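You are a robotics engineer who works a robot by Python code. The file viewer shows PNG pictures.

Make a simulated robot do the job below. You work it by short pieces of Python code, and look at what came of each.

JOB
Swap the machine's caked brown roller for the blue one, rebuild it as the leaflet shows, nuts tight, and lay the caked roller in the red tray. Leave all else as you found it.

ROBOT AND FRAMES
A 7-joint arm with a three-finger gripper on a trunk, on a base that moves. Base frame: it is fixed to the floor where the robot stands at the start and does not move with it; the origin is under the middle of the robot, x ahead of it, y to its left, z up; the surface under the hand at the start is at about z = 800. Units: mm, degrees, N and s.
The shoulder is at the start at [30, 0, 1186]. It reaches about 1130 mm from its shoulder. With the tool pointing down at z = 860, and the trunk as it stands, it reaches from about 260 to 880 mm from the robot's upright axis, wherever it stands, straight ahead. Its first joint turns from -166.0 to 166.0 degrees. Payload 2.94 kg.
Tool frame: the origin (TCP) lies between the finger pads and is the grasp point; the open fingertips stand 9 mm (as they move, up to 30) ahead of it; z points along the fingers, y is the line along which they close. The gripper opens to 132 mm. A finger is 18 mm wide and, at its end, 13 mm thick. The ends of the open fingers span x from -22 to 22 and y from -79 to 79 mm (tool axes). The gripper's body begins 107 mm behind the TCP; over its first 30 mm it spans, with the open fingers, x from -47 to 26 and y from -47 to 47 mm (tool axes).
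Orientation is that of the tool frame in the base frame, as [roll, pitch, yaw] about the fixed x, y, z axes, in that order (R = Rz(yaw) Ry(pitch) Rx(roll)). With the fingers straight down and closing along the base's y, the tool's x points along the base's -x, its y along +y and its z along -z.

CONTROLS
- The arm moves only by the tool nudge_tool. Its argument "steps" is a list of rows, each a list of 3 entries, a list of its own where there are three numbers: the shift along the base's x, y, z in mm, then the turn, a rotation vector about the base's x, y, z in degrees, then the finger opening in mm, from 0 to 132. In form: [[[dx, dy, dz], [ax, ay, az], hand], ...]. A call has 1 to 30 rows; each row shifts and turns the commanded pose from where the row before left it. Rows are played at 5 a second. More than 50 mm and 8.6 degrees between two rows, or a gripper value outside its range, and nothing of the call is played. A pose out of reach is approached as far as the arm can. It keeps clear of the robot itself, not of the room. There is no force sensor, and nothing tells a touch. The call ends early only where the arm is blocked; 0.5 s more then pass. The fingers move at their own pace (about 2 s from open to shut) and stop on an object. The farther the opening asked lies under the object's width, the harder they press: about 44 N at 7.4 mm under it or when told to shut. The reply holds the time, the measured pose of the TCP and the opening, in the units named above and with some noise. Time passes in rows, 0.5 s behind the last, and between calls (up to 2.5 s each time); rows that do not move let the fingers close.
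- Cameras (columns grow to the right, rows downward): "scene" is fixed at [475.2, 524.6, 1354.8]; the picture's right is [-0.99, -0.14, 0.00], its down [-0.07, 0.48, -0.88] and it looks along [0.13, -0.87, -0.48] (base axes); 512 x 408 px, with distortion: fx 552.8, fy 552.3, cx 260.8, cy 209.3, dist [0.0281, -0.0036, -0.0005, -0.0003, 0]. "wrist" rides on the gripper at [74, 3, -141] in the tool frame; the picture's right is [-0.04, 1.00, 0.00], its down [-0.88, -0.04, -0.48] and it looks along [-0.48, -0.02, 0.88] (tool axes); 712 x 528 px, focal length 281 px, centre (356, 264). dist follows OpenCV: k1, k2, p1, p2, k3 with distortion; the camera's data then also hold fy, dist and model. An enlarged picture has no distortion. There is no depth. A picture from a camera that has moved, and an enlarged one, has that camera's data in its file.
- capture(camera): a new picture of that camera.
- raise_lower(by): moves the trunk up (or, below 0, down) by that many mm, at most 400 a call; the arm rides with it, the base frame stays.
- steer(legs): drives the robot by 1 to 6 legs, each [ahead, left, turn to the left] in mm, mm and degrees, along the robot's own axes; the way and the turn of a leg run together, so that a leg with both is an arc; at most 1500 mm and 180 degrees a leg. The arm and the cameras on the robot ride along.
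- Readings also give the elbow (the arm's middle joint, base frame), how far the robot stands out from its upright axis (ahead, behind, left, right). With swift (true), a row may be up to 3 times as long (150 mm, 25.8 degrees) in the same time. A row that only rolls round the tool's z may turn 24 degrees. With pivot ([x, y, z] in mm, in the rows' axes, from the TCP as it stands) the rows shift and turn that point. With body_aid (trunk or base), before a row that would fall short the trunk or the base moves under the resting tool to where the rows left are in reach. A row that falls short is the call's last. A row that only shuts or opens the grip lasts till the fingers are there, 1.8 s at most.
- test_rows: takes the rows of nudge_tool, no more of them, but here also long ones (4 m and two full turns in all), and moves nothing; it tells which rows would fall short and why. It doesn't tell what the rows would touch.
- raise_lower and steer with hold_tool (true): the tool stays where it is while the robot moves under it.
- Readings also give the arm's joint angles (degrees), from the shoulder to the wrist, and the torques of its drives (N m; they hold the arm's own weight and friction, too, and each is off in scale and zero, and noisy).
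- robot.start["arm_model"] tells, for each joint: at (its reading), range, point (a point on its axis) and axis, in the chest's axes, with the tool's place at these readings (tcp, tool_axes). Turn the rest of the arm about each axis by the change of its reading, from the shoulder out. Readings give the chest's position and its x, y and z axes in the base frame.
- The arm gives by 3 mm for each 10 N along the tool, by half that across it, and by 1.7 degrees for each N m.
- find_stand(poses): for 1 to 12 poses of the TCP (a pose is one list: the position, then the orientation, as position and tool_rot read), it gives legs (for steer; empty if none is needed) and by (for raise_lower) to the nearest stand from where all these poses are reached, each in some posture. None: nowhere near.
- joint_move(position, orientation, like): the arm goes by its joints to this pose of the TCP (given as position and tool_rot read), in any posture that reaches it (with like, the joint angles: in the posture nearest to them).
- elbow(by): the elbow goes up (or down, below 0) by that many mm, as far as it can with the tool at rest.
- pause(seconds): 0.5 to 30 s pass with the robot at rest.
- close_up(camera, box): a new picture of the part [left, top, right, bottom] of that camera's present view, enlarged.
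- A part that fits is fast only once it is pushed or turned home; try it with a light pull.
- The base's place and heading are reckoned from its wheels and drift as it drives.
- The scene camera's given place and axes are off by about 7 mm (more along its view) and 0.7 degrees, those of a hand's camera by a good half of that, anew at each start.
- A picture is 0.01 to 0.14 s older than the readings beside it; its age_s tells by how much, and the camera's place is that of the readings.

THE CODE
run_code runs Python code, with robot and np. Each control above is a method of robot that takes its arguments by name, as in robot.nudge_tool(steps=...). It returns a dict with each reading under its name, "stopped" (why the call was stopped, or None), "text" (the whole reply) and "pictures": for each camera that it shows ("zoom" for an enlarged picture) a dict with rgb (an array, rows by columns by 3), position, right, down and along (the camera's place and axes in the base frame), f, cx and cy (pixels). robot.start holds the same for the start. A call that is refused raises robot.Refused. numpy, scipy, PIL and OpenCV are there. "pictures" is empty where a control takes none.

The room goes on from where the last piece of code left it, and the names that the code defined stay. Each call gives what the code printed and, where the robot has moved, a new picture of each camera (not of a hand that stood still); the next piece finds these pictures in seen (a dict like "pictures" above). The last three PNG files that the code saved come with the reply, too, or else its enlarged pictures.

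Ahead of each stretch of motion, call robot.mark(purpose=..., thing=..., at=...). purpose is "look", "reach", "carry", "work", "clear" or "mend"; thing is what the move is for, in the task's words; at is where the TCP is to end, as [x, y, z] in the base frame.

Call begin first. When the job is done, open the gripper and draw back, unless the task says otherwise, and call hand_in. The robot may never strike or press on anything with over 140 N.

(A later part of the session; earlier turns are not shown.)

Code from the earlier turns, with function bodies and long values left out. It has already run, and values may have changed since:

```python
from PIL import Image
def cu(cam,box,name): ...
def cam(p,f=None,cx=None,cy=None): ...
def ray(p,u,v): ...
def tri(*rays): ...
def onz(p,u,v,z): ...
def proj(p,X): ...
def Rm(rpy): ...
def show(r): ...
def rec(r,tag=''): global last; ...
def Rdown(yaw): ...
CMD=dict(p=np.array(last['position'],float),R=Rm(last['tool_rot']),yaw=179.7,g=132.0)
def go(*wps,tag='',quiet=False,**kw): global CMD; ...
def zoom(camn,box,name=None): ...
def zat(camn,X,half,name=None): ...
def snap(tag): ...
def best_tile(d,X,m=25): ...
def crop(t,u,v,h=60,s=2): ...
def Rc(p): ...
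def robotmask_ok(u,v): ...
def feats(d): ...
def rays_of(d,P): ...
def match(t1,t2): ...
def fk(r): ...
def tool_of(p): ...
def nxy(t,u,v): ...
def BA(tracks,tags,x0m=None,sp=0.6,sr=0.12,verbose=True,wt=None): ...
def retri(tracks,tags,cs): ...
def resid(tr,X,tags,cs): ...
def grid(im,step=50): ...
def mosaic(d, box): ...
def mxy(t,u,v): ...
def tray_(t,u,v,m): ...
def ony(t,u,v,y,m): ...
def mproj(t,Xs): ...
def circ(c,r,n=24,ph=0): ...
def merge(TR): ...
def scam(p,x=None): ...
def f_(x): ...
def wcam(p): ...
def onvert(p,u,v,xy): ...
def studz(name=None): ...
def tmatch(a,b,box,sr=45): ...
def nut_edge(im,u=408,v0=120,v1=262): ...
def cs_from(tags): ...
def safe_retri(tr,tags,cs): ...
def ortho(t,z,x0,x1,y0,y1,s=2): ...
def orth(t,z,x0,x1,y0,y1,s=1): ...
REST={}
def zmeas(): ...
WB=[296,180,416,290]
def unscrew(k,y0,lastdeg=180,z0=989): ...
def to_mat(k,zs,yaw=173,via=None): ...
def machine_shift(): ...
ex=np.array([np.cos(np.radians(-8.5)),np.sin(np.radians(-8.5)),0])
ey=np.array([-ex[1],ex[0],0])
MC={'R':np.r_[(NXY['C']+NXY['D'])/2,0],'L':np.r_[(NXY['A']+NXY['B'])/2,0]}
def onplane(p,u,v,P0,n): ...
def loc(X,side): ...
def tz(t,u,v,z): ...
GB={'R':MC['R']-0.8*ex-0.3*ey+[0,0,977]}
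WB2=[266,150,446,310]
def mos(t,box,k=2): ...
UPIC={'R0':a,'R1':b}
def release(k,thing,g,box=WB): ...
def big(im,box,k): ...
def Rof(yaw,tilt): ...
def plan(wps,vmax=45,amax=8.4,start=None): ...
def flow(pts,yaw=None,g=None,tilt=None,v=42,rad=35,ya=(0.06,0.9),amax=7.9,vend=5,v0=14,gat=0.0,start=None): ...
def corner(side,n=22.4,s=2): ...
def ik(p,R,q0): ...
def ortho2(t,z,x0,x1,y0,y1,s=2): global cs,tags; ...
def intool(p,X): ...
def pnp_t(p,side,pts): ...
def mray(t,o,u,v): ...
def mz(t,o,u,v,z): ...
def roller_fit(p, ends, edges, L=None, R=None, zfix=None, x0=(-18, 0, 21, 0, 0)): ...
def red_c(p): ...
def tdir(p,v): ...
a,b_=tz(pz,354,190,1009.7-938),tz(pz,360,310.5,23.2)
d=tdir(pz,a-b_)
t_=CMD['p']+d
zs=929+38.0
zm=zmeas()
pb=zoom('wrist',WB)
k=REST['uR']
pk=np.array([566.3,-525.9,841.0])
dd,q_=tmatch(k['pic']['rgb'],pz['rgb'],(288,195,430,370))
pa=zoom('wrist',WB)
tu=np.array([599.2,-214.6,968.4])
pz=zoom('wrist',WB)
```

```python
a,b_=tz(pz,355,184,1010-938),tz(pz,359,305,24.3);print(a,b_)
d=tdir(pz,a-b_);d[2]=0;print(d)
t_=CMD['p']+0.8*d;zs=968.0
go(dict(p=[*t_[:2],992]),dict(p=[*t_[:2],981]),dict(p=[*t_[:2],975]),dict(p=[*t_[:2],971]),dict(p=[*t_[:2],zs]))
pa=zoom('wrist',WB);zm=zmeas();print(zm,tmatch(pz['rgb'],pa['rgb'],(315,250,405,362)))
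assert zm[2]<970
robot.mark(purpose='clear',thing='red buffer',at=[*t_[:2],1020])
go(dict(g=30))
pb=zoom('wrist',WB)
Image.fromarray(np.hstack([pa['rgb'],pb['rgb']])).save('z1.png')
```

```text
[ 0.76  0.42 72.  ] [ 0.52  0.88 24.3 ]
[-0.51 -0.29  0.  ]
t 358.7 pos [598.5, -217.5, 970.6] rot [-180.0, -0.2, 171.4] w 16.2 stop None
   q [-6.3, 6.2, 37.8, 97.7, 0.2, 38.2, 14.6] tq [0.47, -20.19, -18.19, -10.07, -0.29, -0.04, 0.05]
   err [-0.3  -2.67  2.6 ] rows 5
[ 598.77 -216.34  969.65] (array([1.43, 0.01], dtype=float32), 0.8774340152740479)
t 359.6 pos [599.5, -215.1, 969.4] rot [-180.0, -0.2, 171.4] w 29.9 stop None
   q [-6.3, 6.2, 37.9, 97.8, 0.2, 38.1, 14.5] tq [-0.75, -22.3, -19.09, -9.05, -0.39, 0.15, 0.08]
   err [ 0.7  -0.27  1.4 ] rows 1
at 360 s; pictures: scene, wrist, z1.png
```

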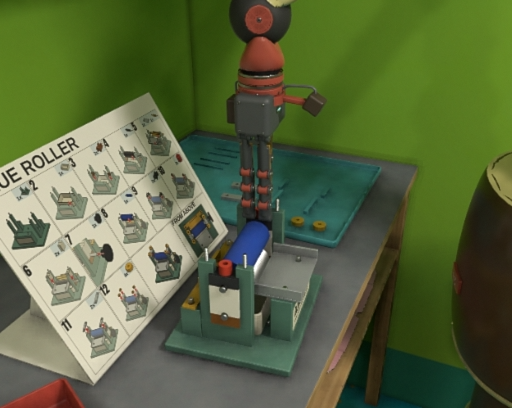

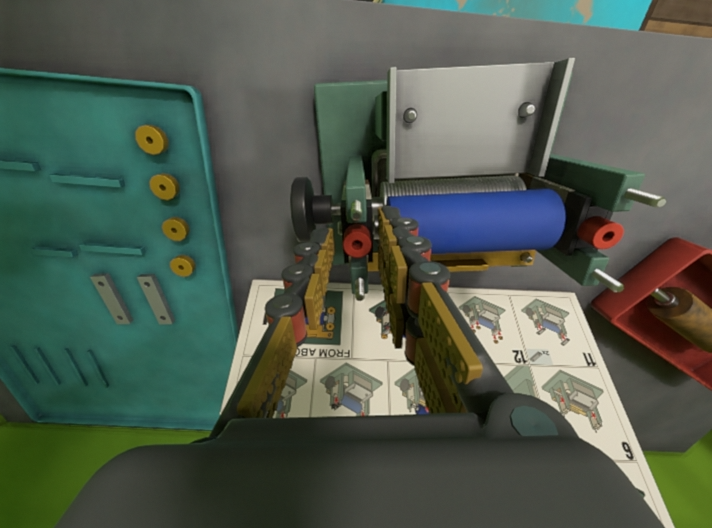

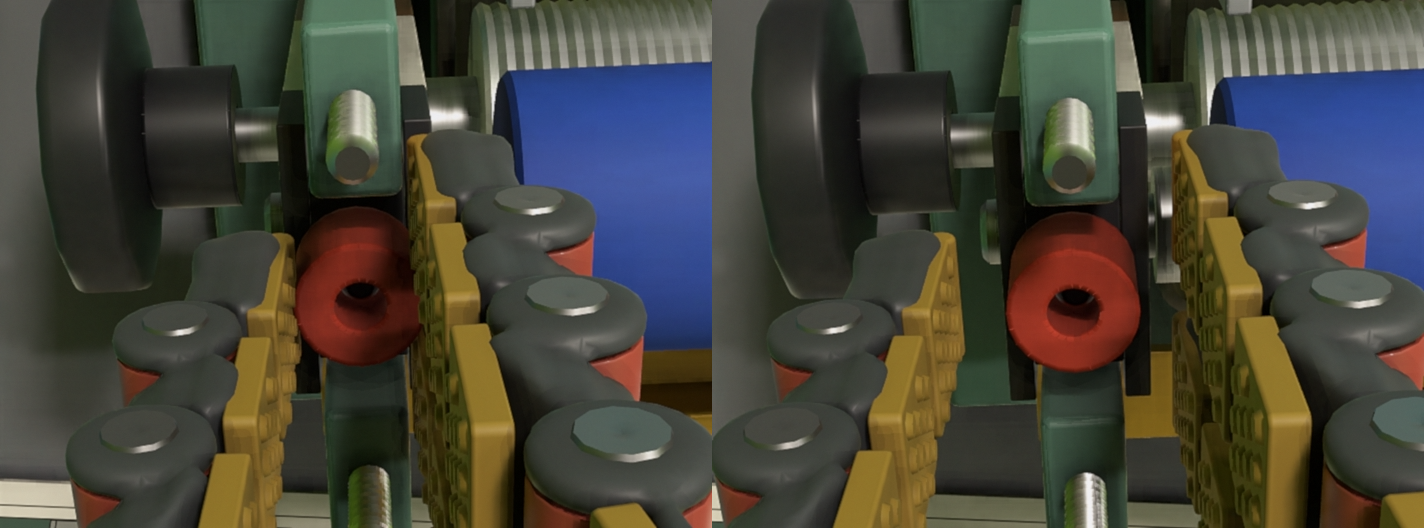

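```python
def fetch_bar(side):
    k=REST['b'+side];pk=np.r_[k['meas'][:2]+[0.3,0.7],834.0]
    robot.mark(purpose='reach',thing='bar',at=list(pk))
    go(*flow([[*CMD['p'][:2],1025],[620,-335,1020],[*pk[:2],905],pk]))
    pz=zoom('wrist',WB2);dd,q_=tmatch(k['held']['rgb'],pz['rgb'],(300,95,395,250));print(zmeas(),k['meas'],dd,q_)
    zz=zat('scene',MC['R']+[0,0,940],42,'z3.png')
    assert q_>0.75 and np.abs(dd).max()<12
    go(dict(g=8))
    assert 17<last['gripper_width']<19
    tb=np.r_[GB[side][:2],977]+[0,0.2,0]
    if side=='L': tb[1]-=0.5
    robot.mark(purpose='carry',thing='bar',at=list(tb))
    go(*flow([[*CMD['p'][:2],905],[620,-335,1025],[*tb[:2],1030],[*tb[:2],1000]],vend=3,rad=25))
    pz=zoom('wrist',WB2,'z1.png');print(zmeas())
    zz=zat('scene',MC[side]+[0,0,965],42,'z2.png')
    return pz,zz
pz,zz=fetch_bar('R')
```

```text
t 363.6 pos [690.7, -500.2, 834.5] rot [179.9, -0.2, 171.4] w 29.4 stop None
   q [21.1, 33.5, 35.3, 74.3, 0.2, 36.8, -12.8] tq [-0.35, -31.63, -21.06, -9.83, -0.37, 0.11, -0.03]
   err [ 0.18 -1.51  0.5 ] rows 14
Traceback (most recent call last):
  File "code90", line 17, in <module>
    pz,zz=fetch_bar('R')
          ~~~~~~~~~^^^^^
  File "code90", line 5, in fetch_bar
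    pz=zoom('wrist',WB2);dd,q_=tmatch(k['held']['rgb'],pz['rgb'],(300,95,395,250));print(zmeas(),k['meas'],dd,q_)
                                      ~^^^^^^^^
KeyError: 'held'
at 364 s; pictures: scene, wrist, 868_zoom.png
```

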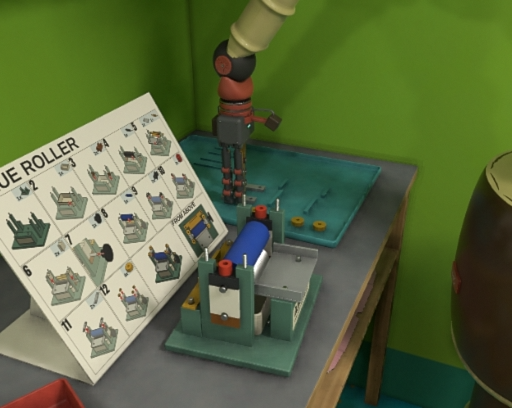

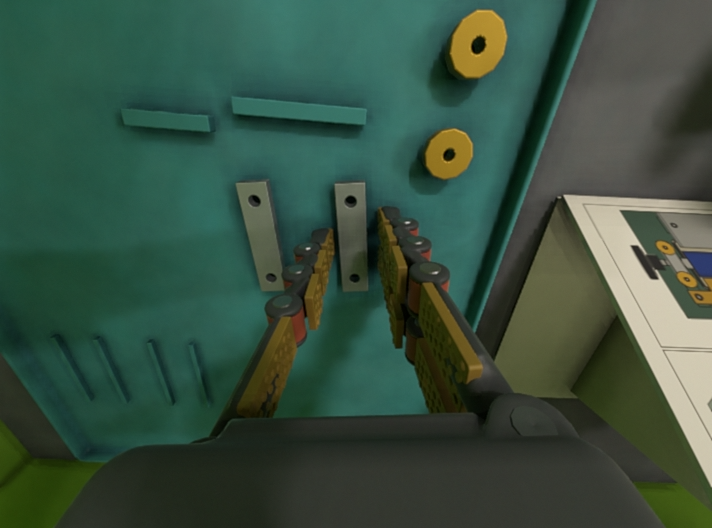

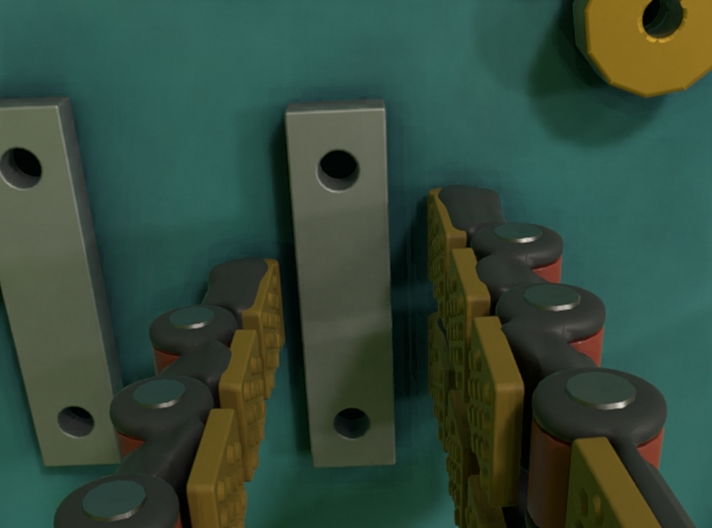

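```python
def carry_bar(side):
    assert 17<last['gripper_width']<19
    tb=np.r_[GB[side][:2],977]+[0,0.2,0]
    if side=='L': tb[1]-=0.5
    robot.mark(purpose='carry',thing='bar',at=list(tb))
    go(*flow([[*CMD['p'][:2],905],[620,-335,1025],[*tb[:2],1030],[*tb[:2],1000]],vend=3,rad=25))
    pz=zoom('wrist',WB2,'z1.png');print(zmeas())
    zz=zat('scene',MC[side]+[0,0,965],42,'z2.png')
    return pz,zz
go(dict(p=CMD['p']-1.6*ey-0.3*ex-[0,0,0.4]),dict(g=8))
pz,zz=carry_bar('R')
p2=zoom('wrist',[316,160,396,250],'z3.png')
```

```text
t 364.8 pos [690.1, -499.9, 833.3] rot [179.8, -0.4, 171.4] w 18.1 stop None
   q [21.3, 33.7, 35.3, 74.3, 0.3, 36.9, -13.1] tq [-0.12, -31.42, -21.22, -9.38, -0.2, 0.12, 0.03]
   err [ 0.11  0.33 -0.3 ] rows 2
t 368.9 pos [600.3, -213.2, 999.9] rot [180.0, -0.1, 171.4] w 18.1 stop None
   q [-6.5, 4.1, 35.9, 98.3, 0.2, 41.5, 14.8] tq [-0.37, -23.1, -19.05, -10.07, -0.31, 0.07, 0.09]
   err [ 0.89  0.68 -0.1 ] rows 14
[ 599.77 -213.72  999.61]
at 369 s; pictures: scene, wrist, z1.png, z2.png, z3.png
```

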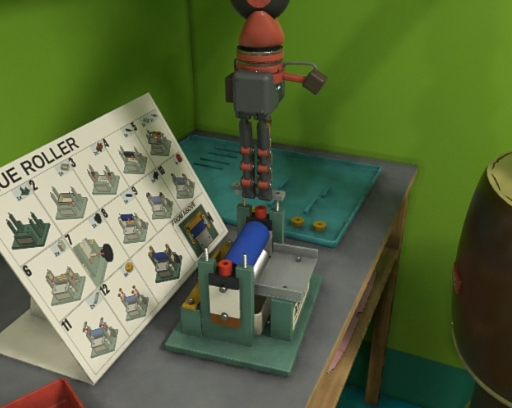

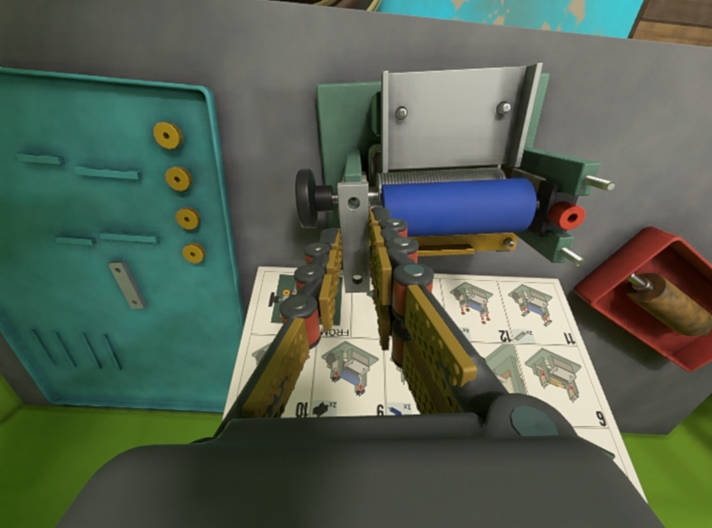

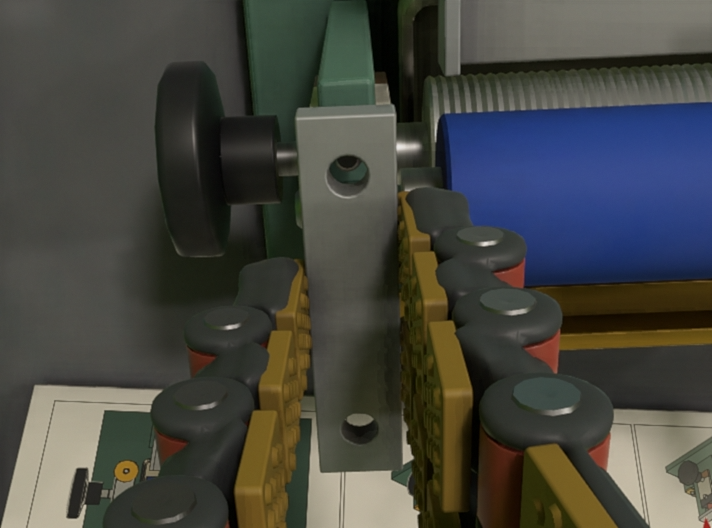

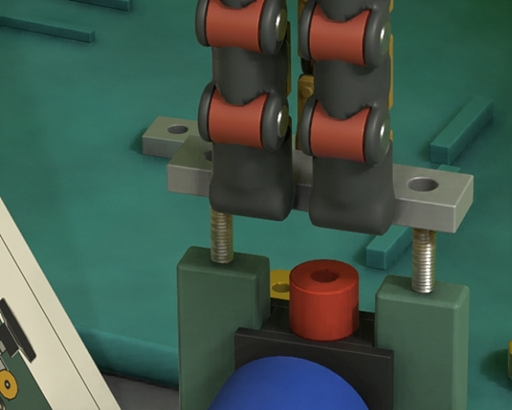

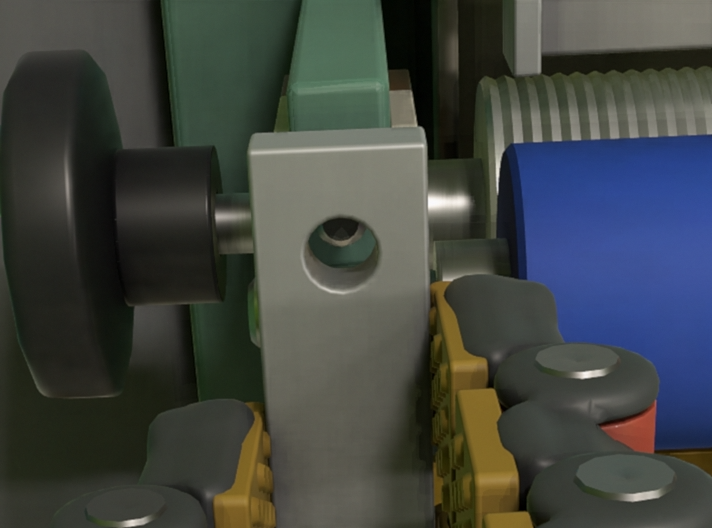

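```python
a,b_=tz(p2,341,221,35.3),tz(p2,342,254,24.3);print(a,b_,tz(pz,359.5,428.5,24.3))
c=scam(zz);print(loc(onplane(c,423,184.5,MC['R'],ey),'R'),loc(onplane(c,424,289,MC['R'],ey),'R'))
d=tdir(p2,a-b_);d[2]=0;print(d)
assert np.linalg.norm(d)<1.5
def seat_bar(d,ref):
    t_=CMD['p']+d
    go(dict(p=[*t_[:2],998]),dict(p=[*t_[:2],995]),dict(p=[*t_[:2],991]))
    pa=zoom('wrist',WB2);zm=zmeas();print(zm,tmatch(ref['rgb'],pa['rgb'],(298,100,396,140)))
    Image.fromarray(pa['rgb']).save('z2.png')
    assert zm[2]<992.8
    go(dict(p=[*t_[:2],984]),dict(p=[*t_[:2],979]),dict(p=[*t_[:2],976.3]))
    pa=zoom('wrist',WB2);zm=zmeas();print(zm)
    assert zm[2]<978.5
    robot.mark(purpose='clear',thing='bar',at=[*t_[:2],1020])
    go(dict(g=31))
    pb=zoom('wrist',WB2);Image.fromarray(np.hstack([pa['rgb'],pb['rgb']])).save('z1.png')
seat_bar(d+[0,0.2,0],pz)
zz=zat('scene',MC['R']+[0,0,945],42,'z3.png')
```

```text
[27.46 -0.02 35.3 ] [27.07  0.13 24.3 ] [-27.06   0.08  24.3 ]
[-25.72   0.   974.07] [-26.42  -0.   944.05]
[-0.44 -0.08  0.  ]
t 370.1 pos [598.1, -214.1, 991.4] rot [180.0, -0.1, 171.4] w 18.1 stop None
   q [-6.5, 4.6, 36.4, 98.4, 0.1, 40.4, 14.8] tq [0.55, -22.58, -19.2, -10.56, -0.15, 0.06, 0.09]
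   err [-0.88 -0.34  0.4 ] rows 3
[ 598.24 -213.85  991.19] (array([-0.31,  0.03], dtype=float32), 0.9850090742111206)
t 370.9 pos [598.6, -213.5, 977.1] rot [180.0, -0.2, 171.4] w 18.1 stop None
   q [-6.4, 5.6, 37.2, 98.1, 0.2, 39.0, 14.7] tq [0.14, -21.24, -18.06, -9.46, -0.24, -0.15, 0.08]
   err [-0.38  0.26  0.8 ] rows 3
[ 598.96 -214.24  977.36]
t 371.8 pos [598.0, -213.9, 976.8] rot [180.0, -0.2, 171.4] w 31.1 stop None
   q [-6.5, 5.6, 37.2, 98.2, 0.1, 38.9, 14.8] tq [-0.4, -22.02, -18.4, -10.05, -0.2, 0.06, 0.0]
   err [-0.98 -0.14  0.5 ] rows 1
at 372 s; pictures: scene, wrist, z2.png, z1.png, z3.png
```

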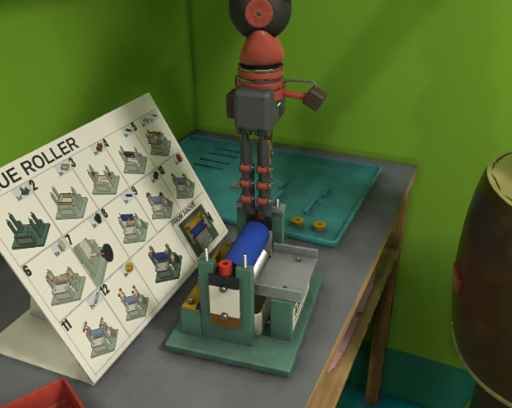

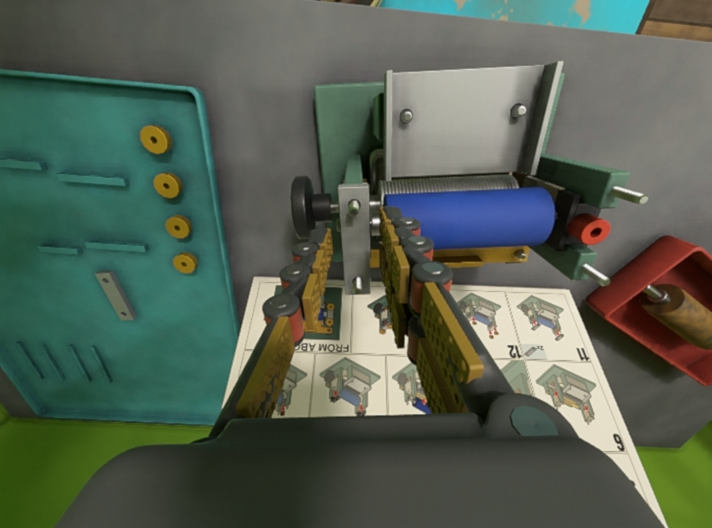

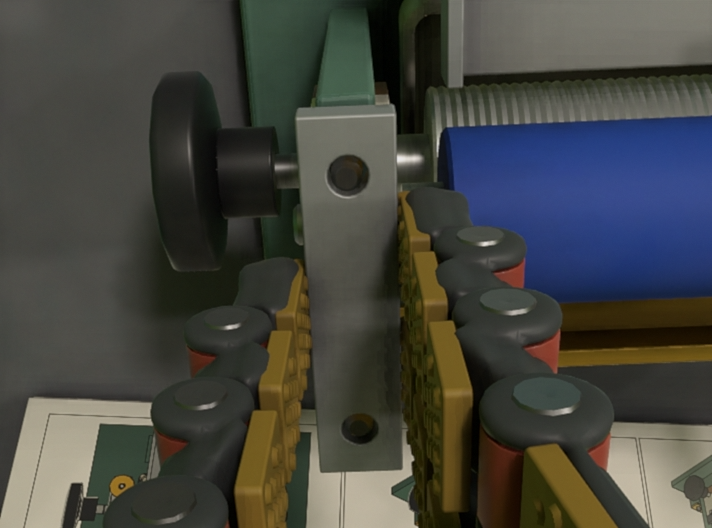

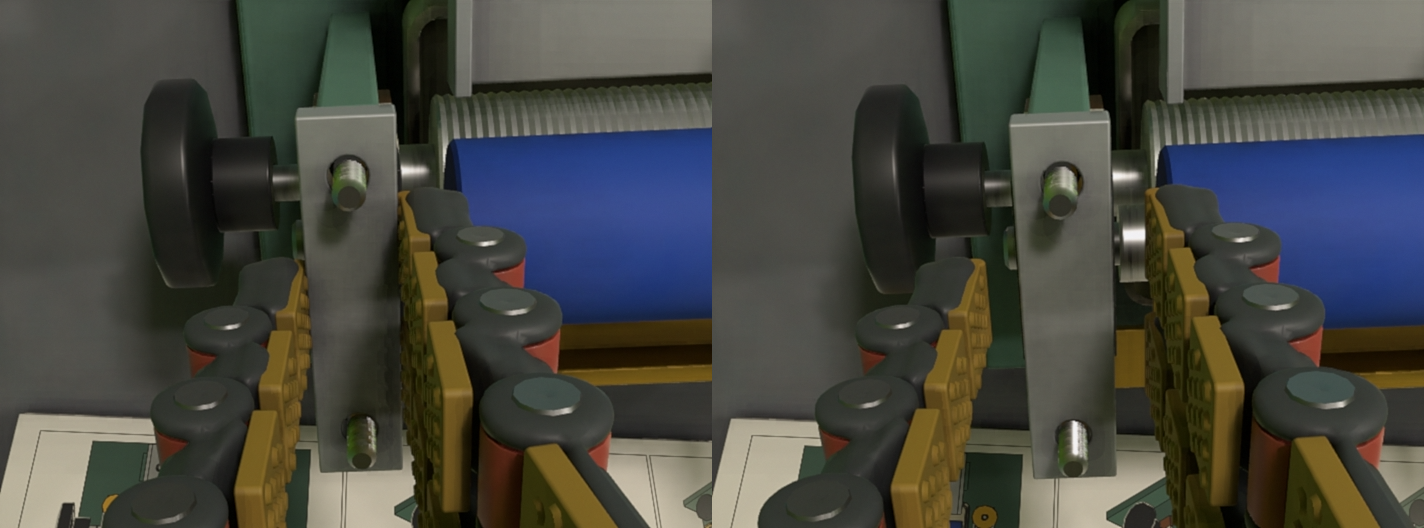

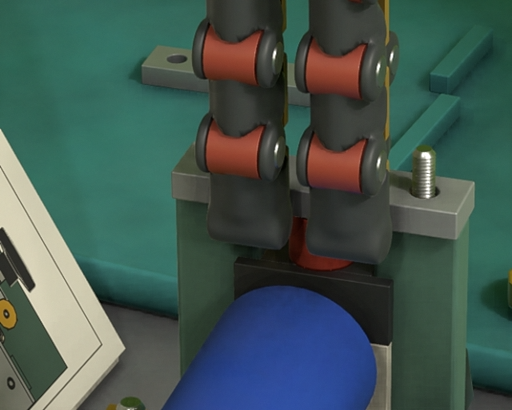

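```python
k=REST['bL'];pk=np.r_[k['meas'][:2]+[0,-0.5],833.7]
robot.mark(purpose='reach',thing='bar',at=list(pk))
go(*flow([[*CMD['p'][:2],1025],[620,-335,1020],[*pk[:2],905],pk]))
pz=zoom('wrist',WB2);dd,q_=tmatch(k['pic']['rgb'],pz['rgb'],(285,95,400,250));print(zmeas(),k['meas'],dd,q_)
assert q_>0.85 and np.abs(dd).max()<14
cor=(dd[0]-3)/5.6*ey+dd[1]/5.2*ex
go(*([dict(p=CMD['p']+cor)] if np.linalg.norm(cor)>1 else []),dict(g=8))
pz,zz=carry_bar('L')
p2=zoom('wrist',[316,160,396,250],'z3.png')
```

```text
t 375.9 pos [677.6, -558.7, 833.6] rot [179.9, -0.2, 171.4] w 31.1 stop None
   q [26.3, 35.2, 34.3, 72.7, 0.1, 37.7, -18.0] tq [-0.41, -32.96, -21.0, -10.01, -0.29, 0.12, 0.05]
   err [-0.44 -1.93 -0.1 ] rows 15
[ 677.24 -557.57  833.66] [ 678.04 -556.27  834.77] [4.76 6.16] 0.9938037991523743
t 377.1 pos [678.8, -555.9, 833.3] rot [179.8, -0.2, 171.5] w 18.0 stop None
   q [26.3, 35.4, 34.1, 72.5, 0.2, 38.0, -18.0] tq [-0.26, -32.52, -21.21, -9.9, -0.2, -0.01, -0.02]
   err [-0.46  0.73 -0.4 ] rows 2
t 381.7 pos [623.2, -56.3, 1000.7] rot [179.9, -0.2, 171.5] w 18.0 stop None
   q [-22.3, 12.3, 32.9, 89.3, 0.3, 45.5, 30.5] tq [-0.57, -26.16, -20.19, -11.38, -0.35, 0.07, 0.1]
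   err [ 0.54 -0.83  0.7 ] rows 18
[ 623.08  -56.2  1000.11]
at 382 s; pictures: scene, wrist, z1.png, z2.png, z3.png
```

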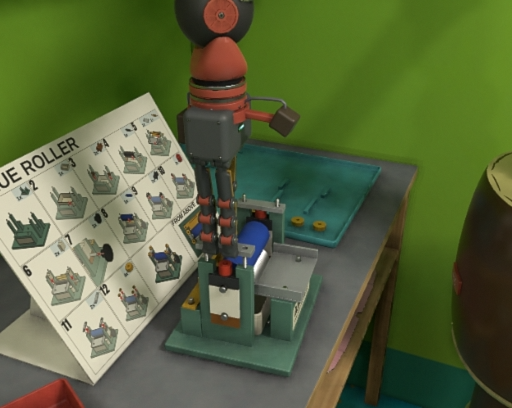

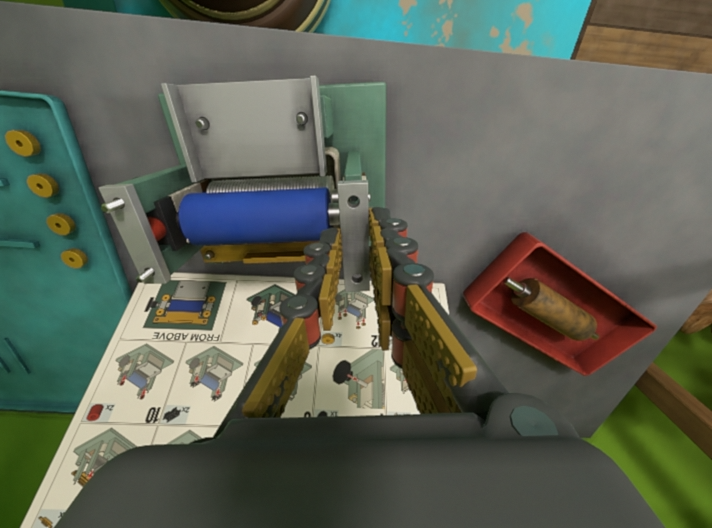

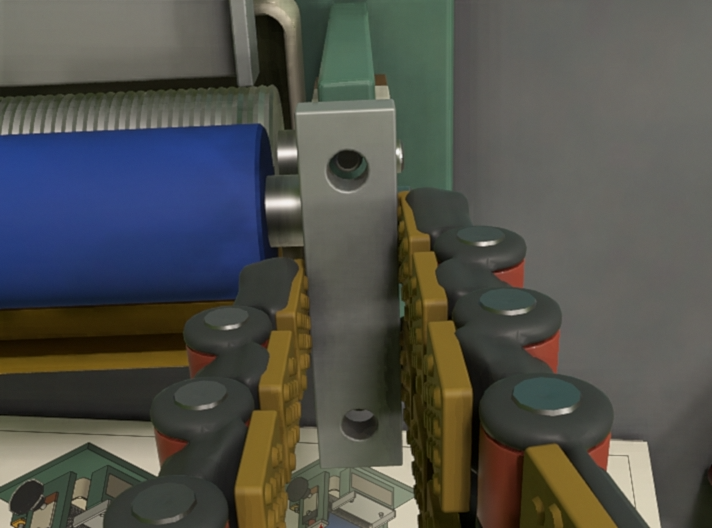

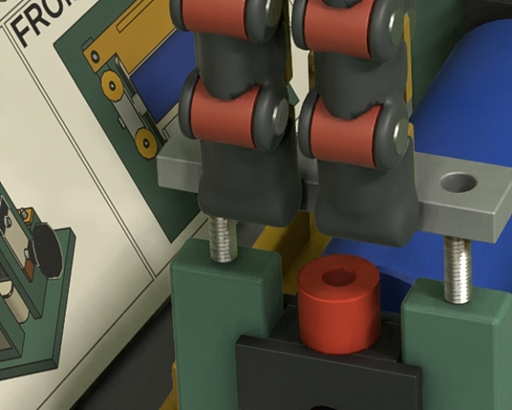

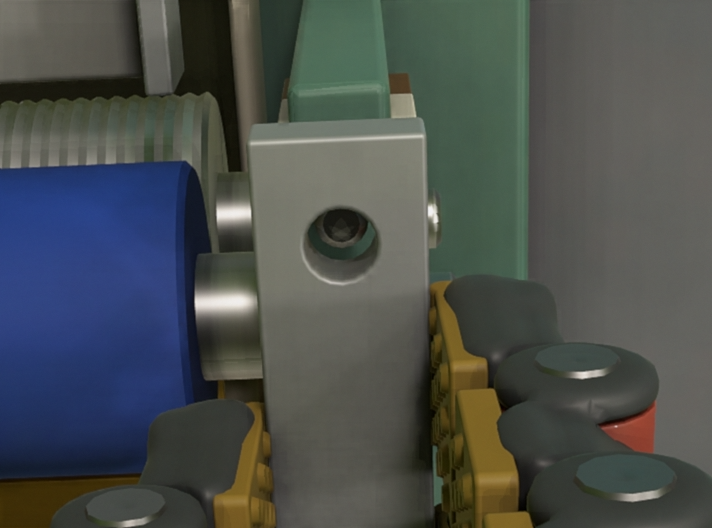

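```python
a,b_=tz(p2,342,224,35.6),tz(p2,341.5,245,24.3);print(a,b_)
c=scam(zz);print(loc(onplane(c,458.5,182,MC['L'],ey),'L'),loc(onplane(c,458,299,MC['L'],ey),'L'))
d=tdir(p2,a-b_);d[2]=0;print(d)
assert np.linalg.norm(d)<1.5
seat_bar(d+[0.3,0.2,0],pz)
zz=zat('scene',MC['L']+[0,0,945],42,'z3.png')
```

```text
[27.04  0.07 35.6 ] [28.    0.12 24.3 ]
[-26.69   0.   973.29] [-26.13   0.   943.08]
[ 0.9  -0.18  0.  ]
t 382.6 pos [622.9, -57.0, 990.7] rot [180.0, -0.2, 171.4] w 18.0 stop None
   q [-22.3, 12.9, 33.3, 89.1, 0.2, 44.5, 30.6] tq [-0.62, -26.68, -20.59, -10.95, -0.28, 0.05, 0.08]
   err [-0.96 -1.55 -0.3 ] rows 3
[623.42 -56.11 990.73] (array([-0.17, -0.03], dtype=float32), 0.9905791282653809)
t 383.3 pos [624.3, -55.7, 978.0] rot [179.9, -0.3, 171.4] w 18.0 stop None
   q [-22.3, 13.8, 33.9, 88.9, 0.3, 43.3, 30.5] tq [0.01, -23.7, -17.84, -10.16, -0.29, -0.43, -0.09]
   err [ 0.44 -0.25  1.7 ] rows 3
[623.9  -56.2  978.26]
t 384.2 pos [624.7, -56.2, 976.6] rot [179.9, -0.3, 171.4] w 31.3 stop None
   q [-22.3, 14.0, 33.9, 88.9, 0.3, 43.2, 30.4] tq [-0.01, -26.15, -19.9, -10.34, -0.35, 0.01, 0.12]
   err [ 0.84 -0.75  0.3 ] rows 1
at 384 s; pictures: scene, wrist, z2.png, z1.png, z3.png
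```

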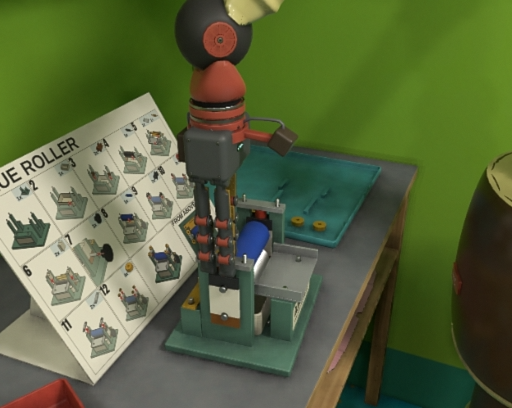

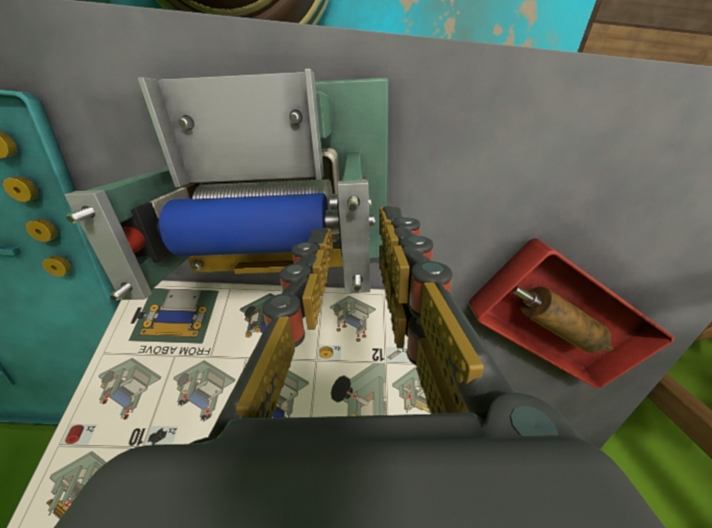

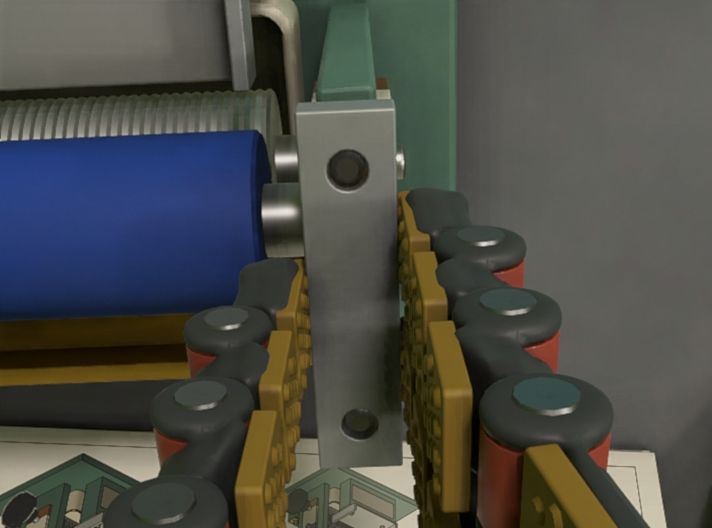

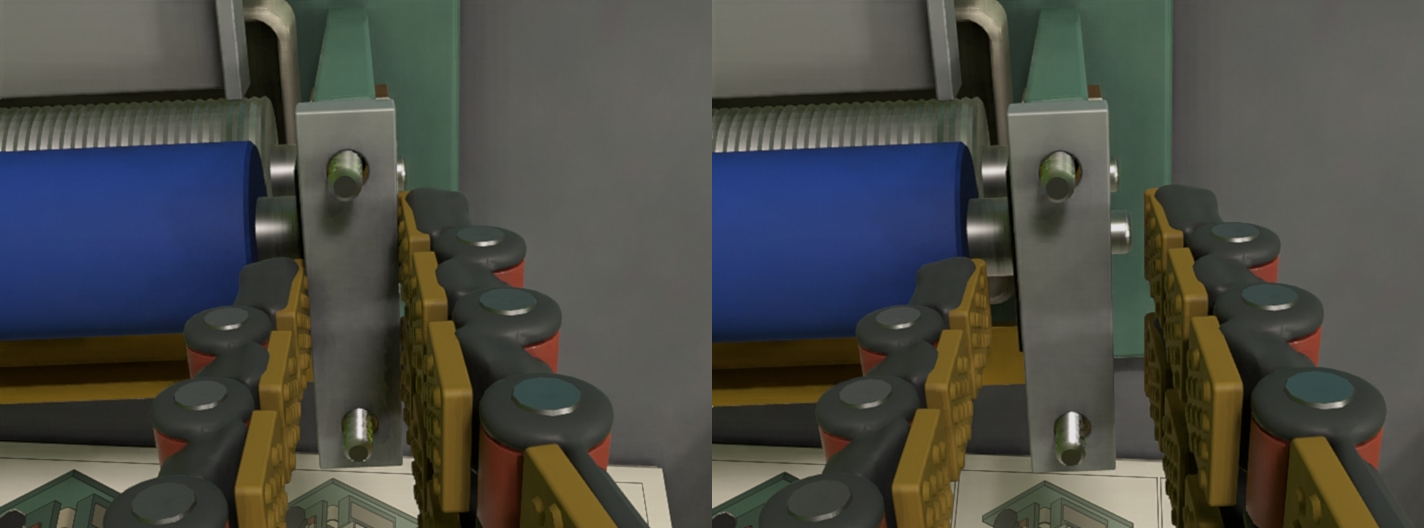

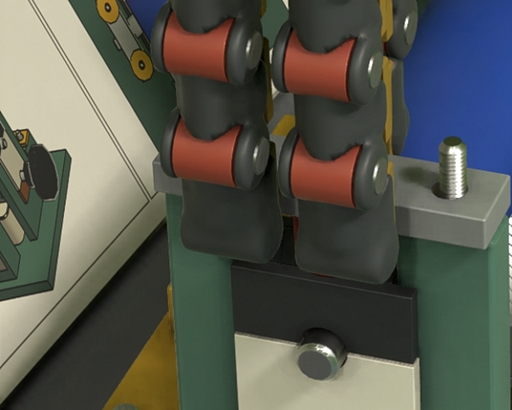

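```python
NP={}
for k,uv in(('D',(350,325)),('C',(360,312)),('B',(358,315)),('A',(340,314))):
    p=REST[k]['pic'];zt=REST[k]['meas'][2]-815.3
    t=tz(p,*uv,zt);NP[k]=REST[k]['meas']+Rdown(173)@np.r_[t[0]+0.3,t[1]-0.4,0];NP[k][2]=837.2;print(k,t,NP[k])
def fetch_nut(k,first=None):
    pk=NP[k]+[0,0.6,0]
    robot.mark(purpose='reach',thing='nut',at=list(pk))
    go(*flow([[*CMD['p'][:2],1028],[(CMD['p'][0]+pk[0])/2,-320,1022],[*pk[:2],905],pk],yaw=173,g=36,gat=0.25,ya=(0.08,0.85)))
    pz=zoom('wrist',WB,'z1.png');print(zmeas())
    return pz
pz=fetch_nut('A')
zl=zat('scene',MC['L']+[0,0,935],42,'z2.png');zr=zat('scene',MC['R']+[0,0,935],42,'z3.png')
```

```text
D [-0.39 -0.36 20.05] [ 510.33 -401.55  837.2 ]
C [ 0.17  0.99 22.8 ] [ 553.95 -411.88  837.2 ]
B [-1.04  0.68 24.48] [ 599.99 -423.99  837.2 ]
A [-0.32 -1.71 23.45] [ 645.25 -438.64  837.2 ]
t 388.5 pos [645.9, -438.5, 837.9] rot [179.9, -0.2, 173.4] w 36.2 stop None
   q [17.2, 25.9, 39.2, 83.9, 0.5, 31.0, -11.2] tq [-0.41, -29.35, -19.45, -8.59, -0.33, 0.15, 0.1]
   err [ 0.65 -0.46  0.7 ] rows 16
[ 645.87 -439.03  837.63]
at 388 s; pictures: scene, wrist, z1.png, z2.png, z3.png
```

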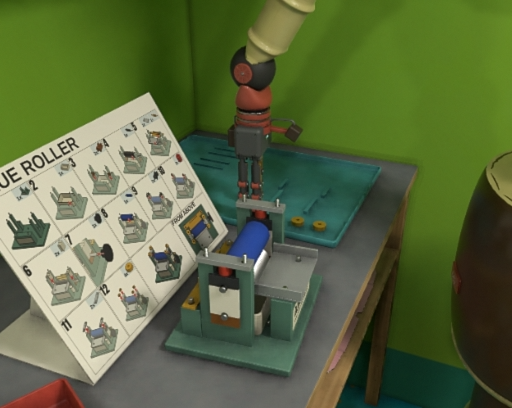

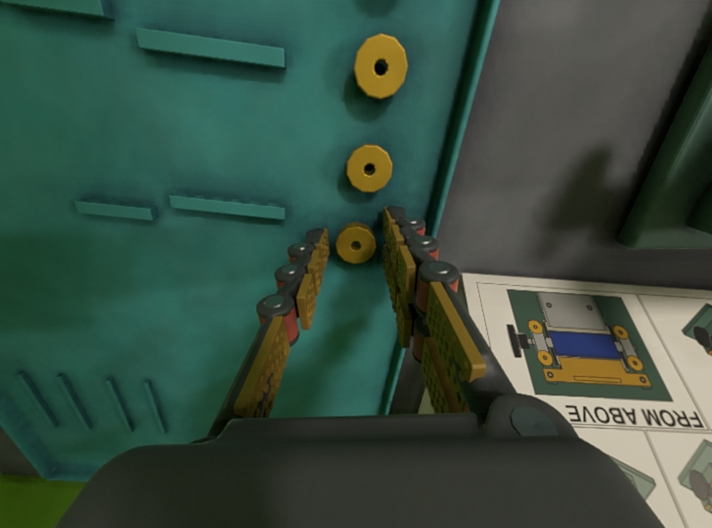

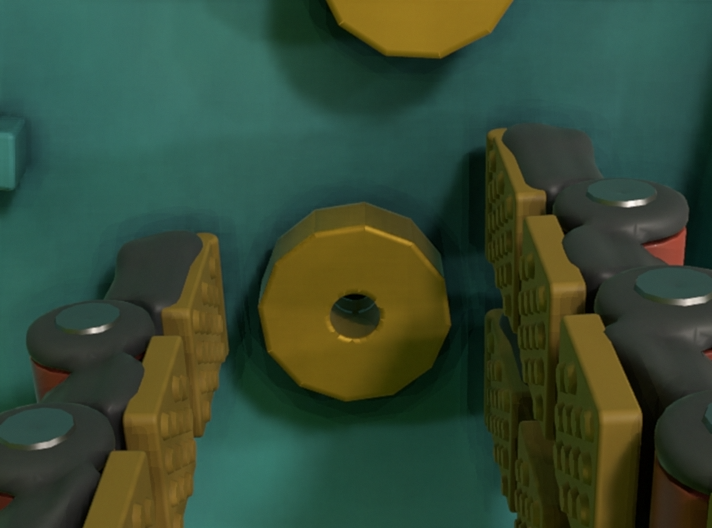

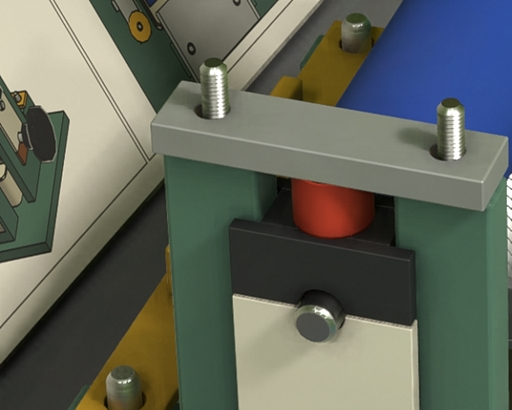

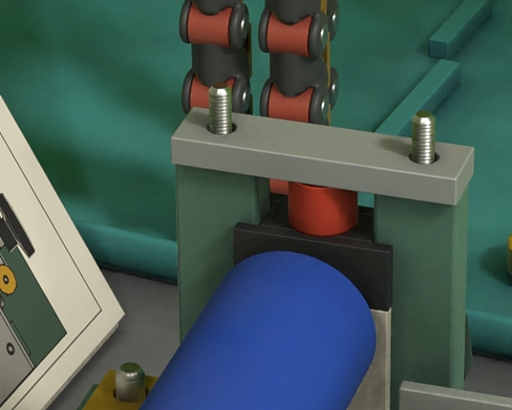

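```python
ST={'A':np.array([650.1,-59.6]),'B':np.array([596.4,-51.5]),'C':np.array([626.6,-218.0]),'D':np.array([572.9,-210.0])}
Y1={'A':366,'B':369,'C':351,'D':353}
ZT={}
def carry_nut(k):
    go(dict(g=15));ZT[k]=zmeas()[2]-815.3
    assert 22.5<last['gripper_width']<26
    robot.mark(purpose='carry',thing='nut',at=[*ST[k],965.8+4.8+ZT[k]])
    w=flow([[*CMD['p'][:2],905],[(CMD['p'][0]+ST[k][0])/2,-320,1028],[*ST[k],1032],[*ST[k],1003.5]],yaw=Y1[k],ya=(0.04,0.93),vend=3,rad=25)
    rows,_=plan(w);t=robot.test_rows(steps=rows[:30])['text'];assert 'every row' in t,t
    go(*w)
    pz=zoom('wrist',[276,130,436,330],'z1.png');print(zmeas(),ZT[k])
    pw=zoom('wrist',WB,'z2.png')
    zz=zat('scene',[*ST[k],968],42,'z3.png')
    return pz,pw,zz
pz,pw,zz=carry_nut('A')
```

```text
t 390.0 pos [645.0, -437.6, 837.2] rot [-180.0, -0.2, 173.3] w 24.1 stop None
   q [16.9, 25.8, 39.3, 84.1, -0.4, 30.7, -10.2] tq [-0.48, -28.6, -20.07, -8.95, -0.24, 0.16, -0.04]
   err [-0.25  0.44  0.  ] rows 1
t 396.7 pos [649.5, -60.6, 1003.6] rot [179.9, -0.1, 6.1] w 24.1 stop None
   q [-21.2, 15.0, 31.4, 86.2, -0.2, 46.9, -165.0] tq [-0.66, -26.52, -20.93, -11.62, -0.36, 0.14, 0.08]
   err [-0.6 -1.   0.1] rows 28
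[ 648.78  -59.24 1003.42] 22.443939607518132
at 397 s; pictures: scene, wrist, z1.png, z2.png, z3.png
```

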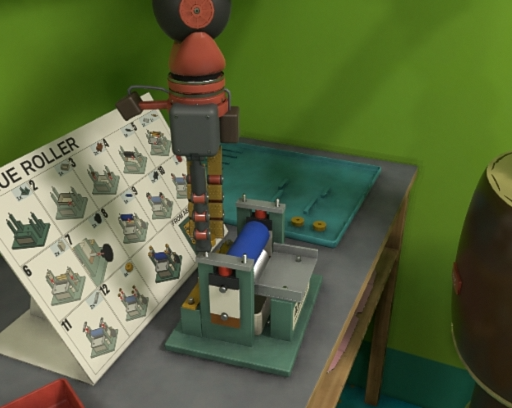

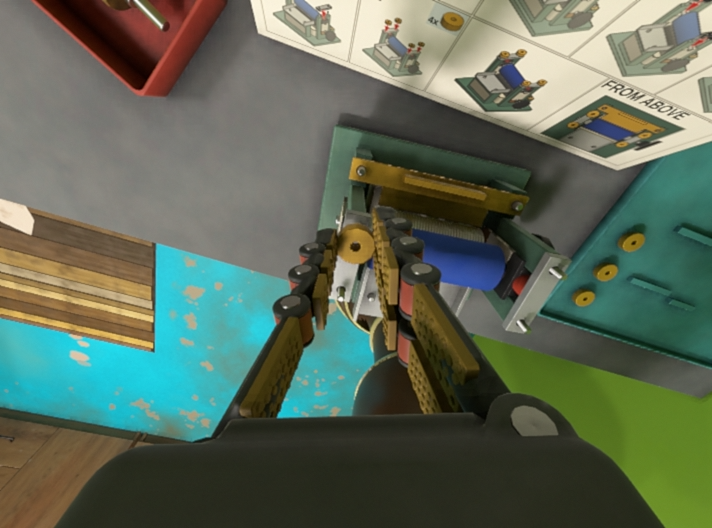

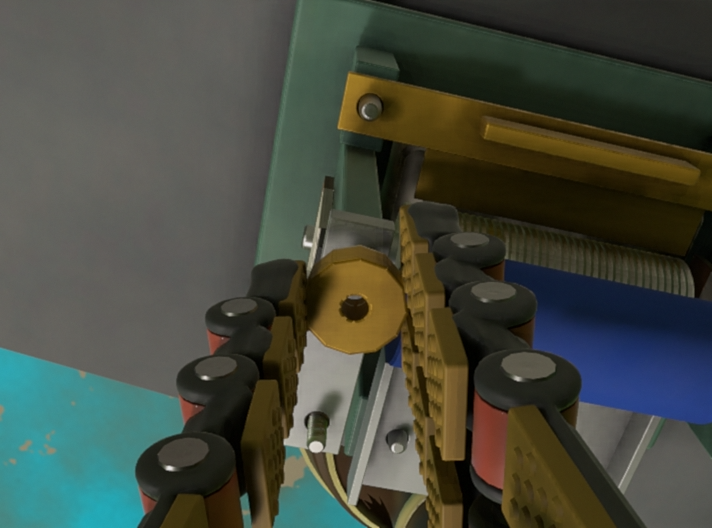

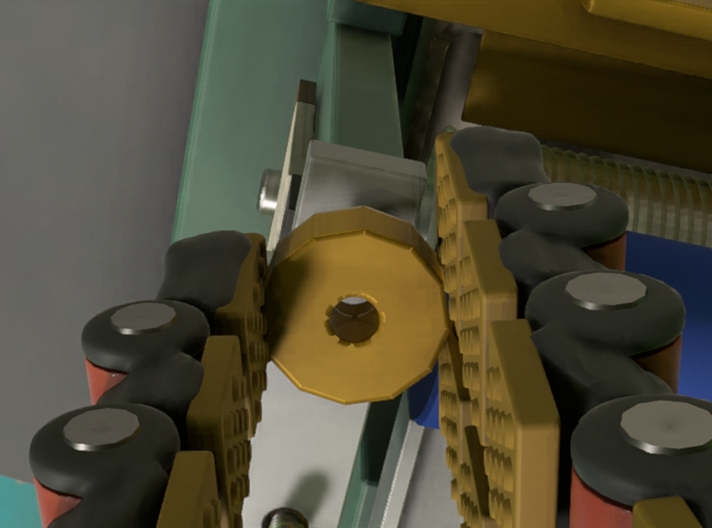

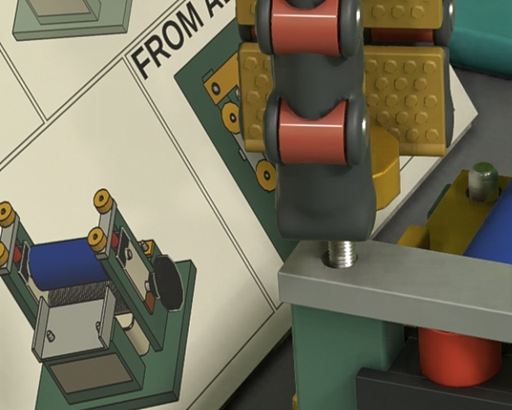

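```python
def nut_off(k,pz,nb_uv,pw,hole_uv,nb_z=964.4):
    Z=zmeas()[2];dz=tool_of(pz)[0][2]-Z
    nb=onz(wcam(pz),*nb_uv,nb_z+dz);stud=nb+(54.3 if k in 'AC' else -54.3)*ex
    nut=onz(wcam(pw),*hole_uv,Z-ZT[k]+dz);d=stud-nut;d[2]=0;print('stud',stud,'nut',nut,'offset',d);return d
d=nut_off('A',pz,(316,448),pw,(355,320))
def set_nut(k,d):
    t_=CMD['p']+d;z0=965.8+4.8+ZT[k]
    robot.mark(purpose='work',thing='nut',at=[*t_[:2],z0])
    go(dict(p=[*t_[:2],1001.5]),dict(p=[*t_[:2],999]),dict(p=[*t_[:2],996]),dict(p=[*t_[:2],z0-0.5]))
    print(zmeas(),z0)
    pw=zoom('wrist',WB,'z2.png');zz=zat('scene',[*ST[k],968],42,'z3.png');return pw,zz
assert np.linalg.norm(d)<2
pw,zz=set_nut('A',d*0.8)
```

```text
stud [646.89 -58.08 964.22] nut [647.35 -58.25 980.8 ] offset [-0.46  0.17  0.  ]
t 397.8 pos [650.0, -59.1, 994.1] rot [179.8, -0.4, 6.2] w 24.1 stop None
   q [-21.3, 15.4, 32.0, 86.3, -0.3, 45.6, -164.8] tq [-0.18, -24.94, -18.8, -9.22, -0.1, 0.95, 0.02]
   err [0.27 0.36 1.56] rows 4
[650.27 -59.02 993.35] 993.043939607518
at 398 s; pictures: scene, wrist, z2.png, z3.png
```

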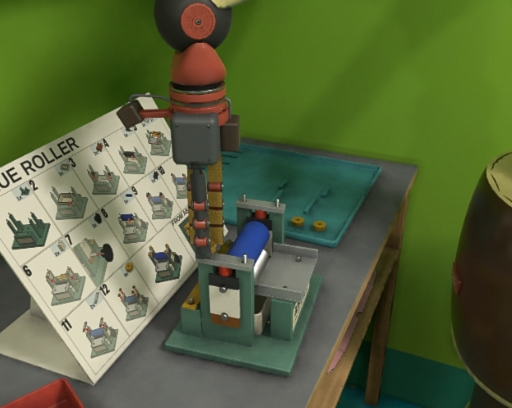

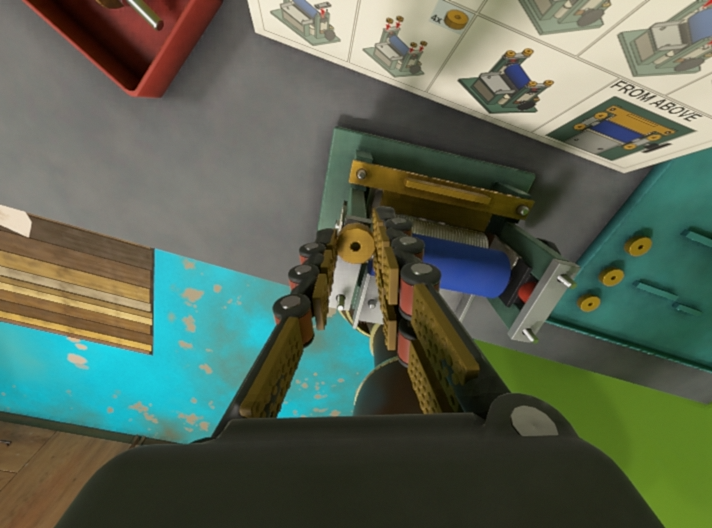

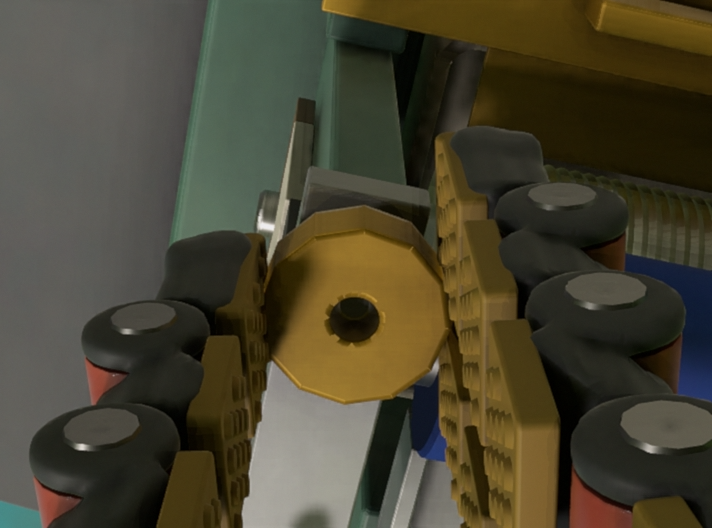

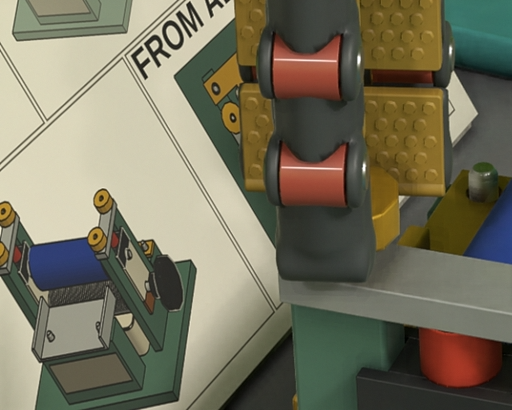

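```python
HB=[326,222,386,266.5]
def hole_pic(): return zoom('wrist',HB)['rgb'][100:430,180:530]
HP=[hole_pic()]
def stroke(k,s,deg=330,regrip=True,a=23.6):
    xy=CMD['p'][:2].copy();ztop=965.8+4.8-1.08*s;zg=ztop+22.4
    w=[dict(g=33),dict(p=[*xy,zg],yaw=Y1[k],a=23.6),dict(g=15)] if regrip else []
    w+=[dict(p=[*xy,zg-1.08*deg/330-(1.3 if s==0 else 0.5)],yaw=Y1[k]-deg,a=a)]
    r=go(*w,quiet=True);print(s,zmeas(),'cmd',round(CMD['p'][2],1),r['gripper_width'],r['joint torques'],r['tool_rot'][2],r['joint angles'][6])
    HP.append(hole_pic())
    if not 22<r['gripper_width']<26.5: raise RuntimeError('grip')
stroke('A',0,regrip=False)
za=zat('scene',[*ST['A'],968],42)
stroke('A',1)
zb=zat('scene',[*ST['A'],968],42)
Image.fromarray(np.hstack(HP)).save('z1.png');Image.fromarray(np.hstack([za['rgb'],zb['rgb']])).save('z2.png')
```

```text
0 [650.01 -59.06 991.74] cmd 990.6 24.1 [-1.2, -25.8, -18.66, -8.81, -0.25, 0.67, -0.06] 36.1 164.6
1 [648.79 -58.81 990.95] cmd 990.3 24.2 [0.72, -25.39, -19.68, -11.51, -0.64, 0.11, -0.06] 36.1 164.6
at 409 s; pictures: scene, wrist, z1.png, z2.png
```

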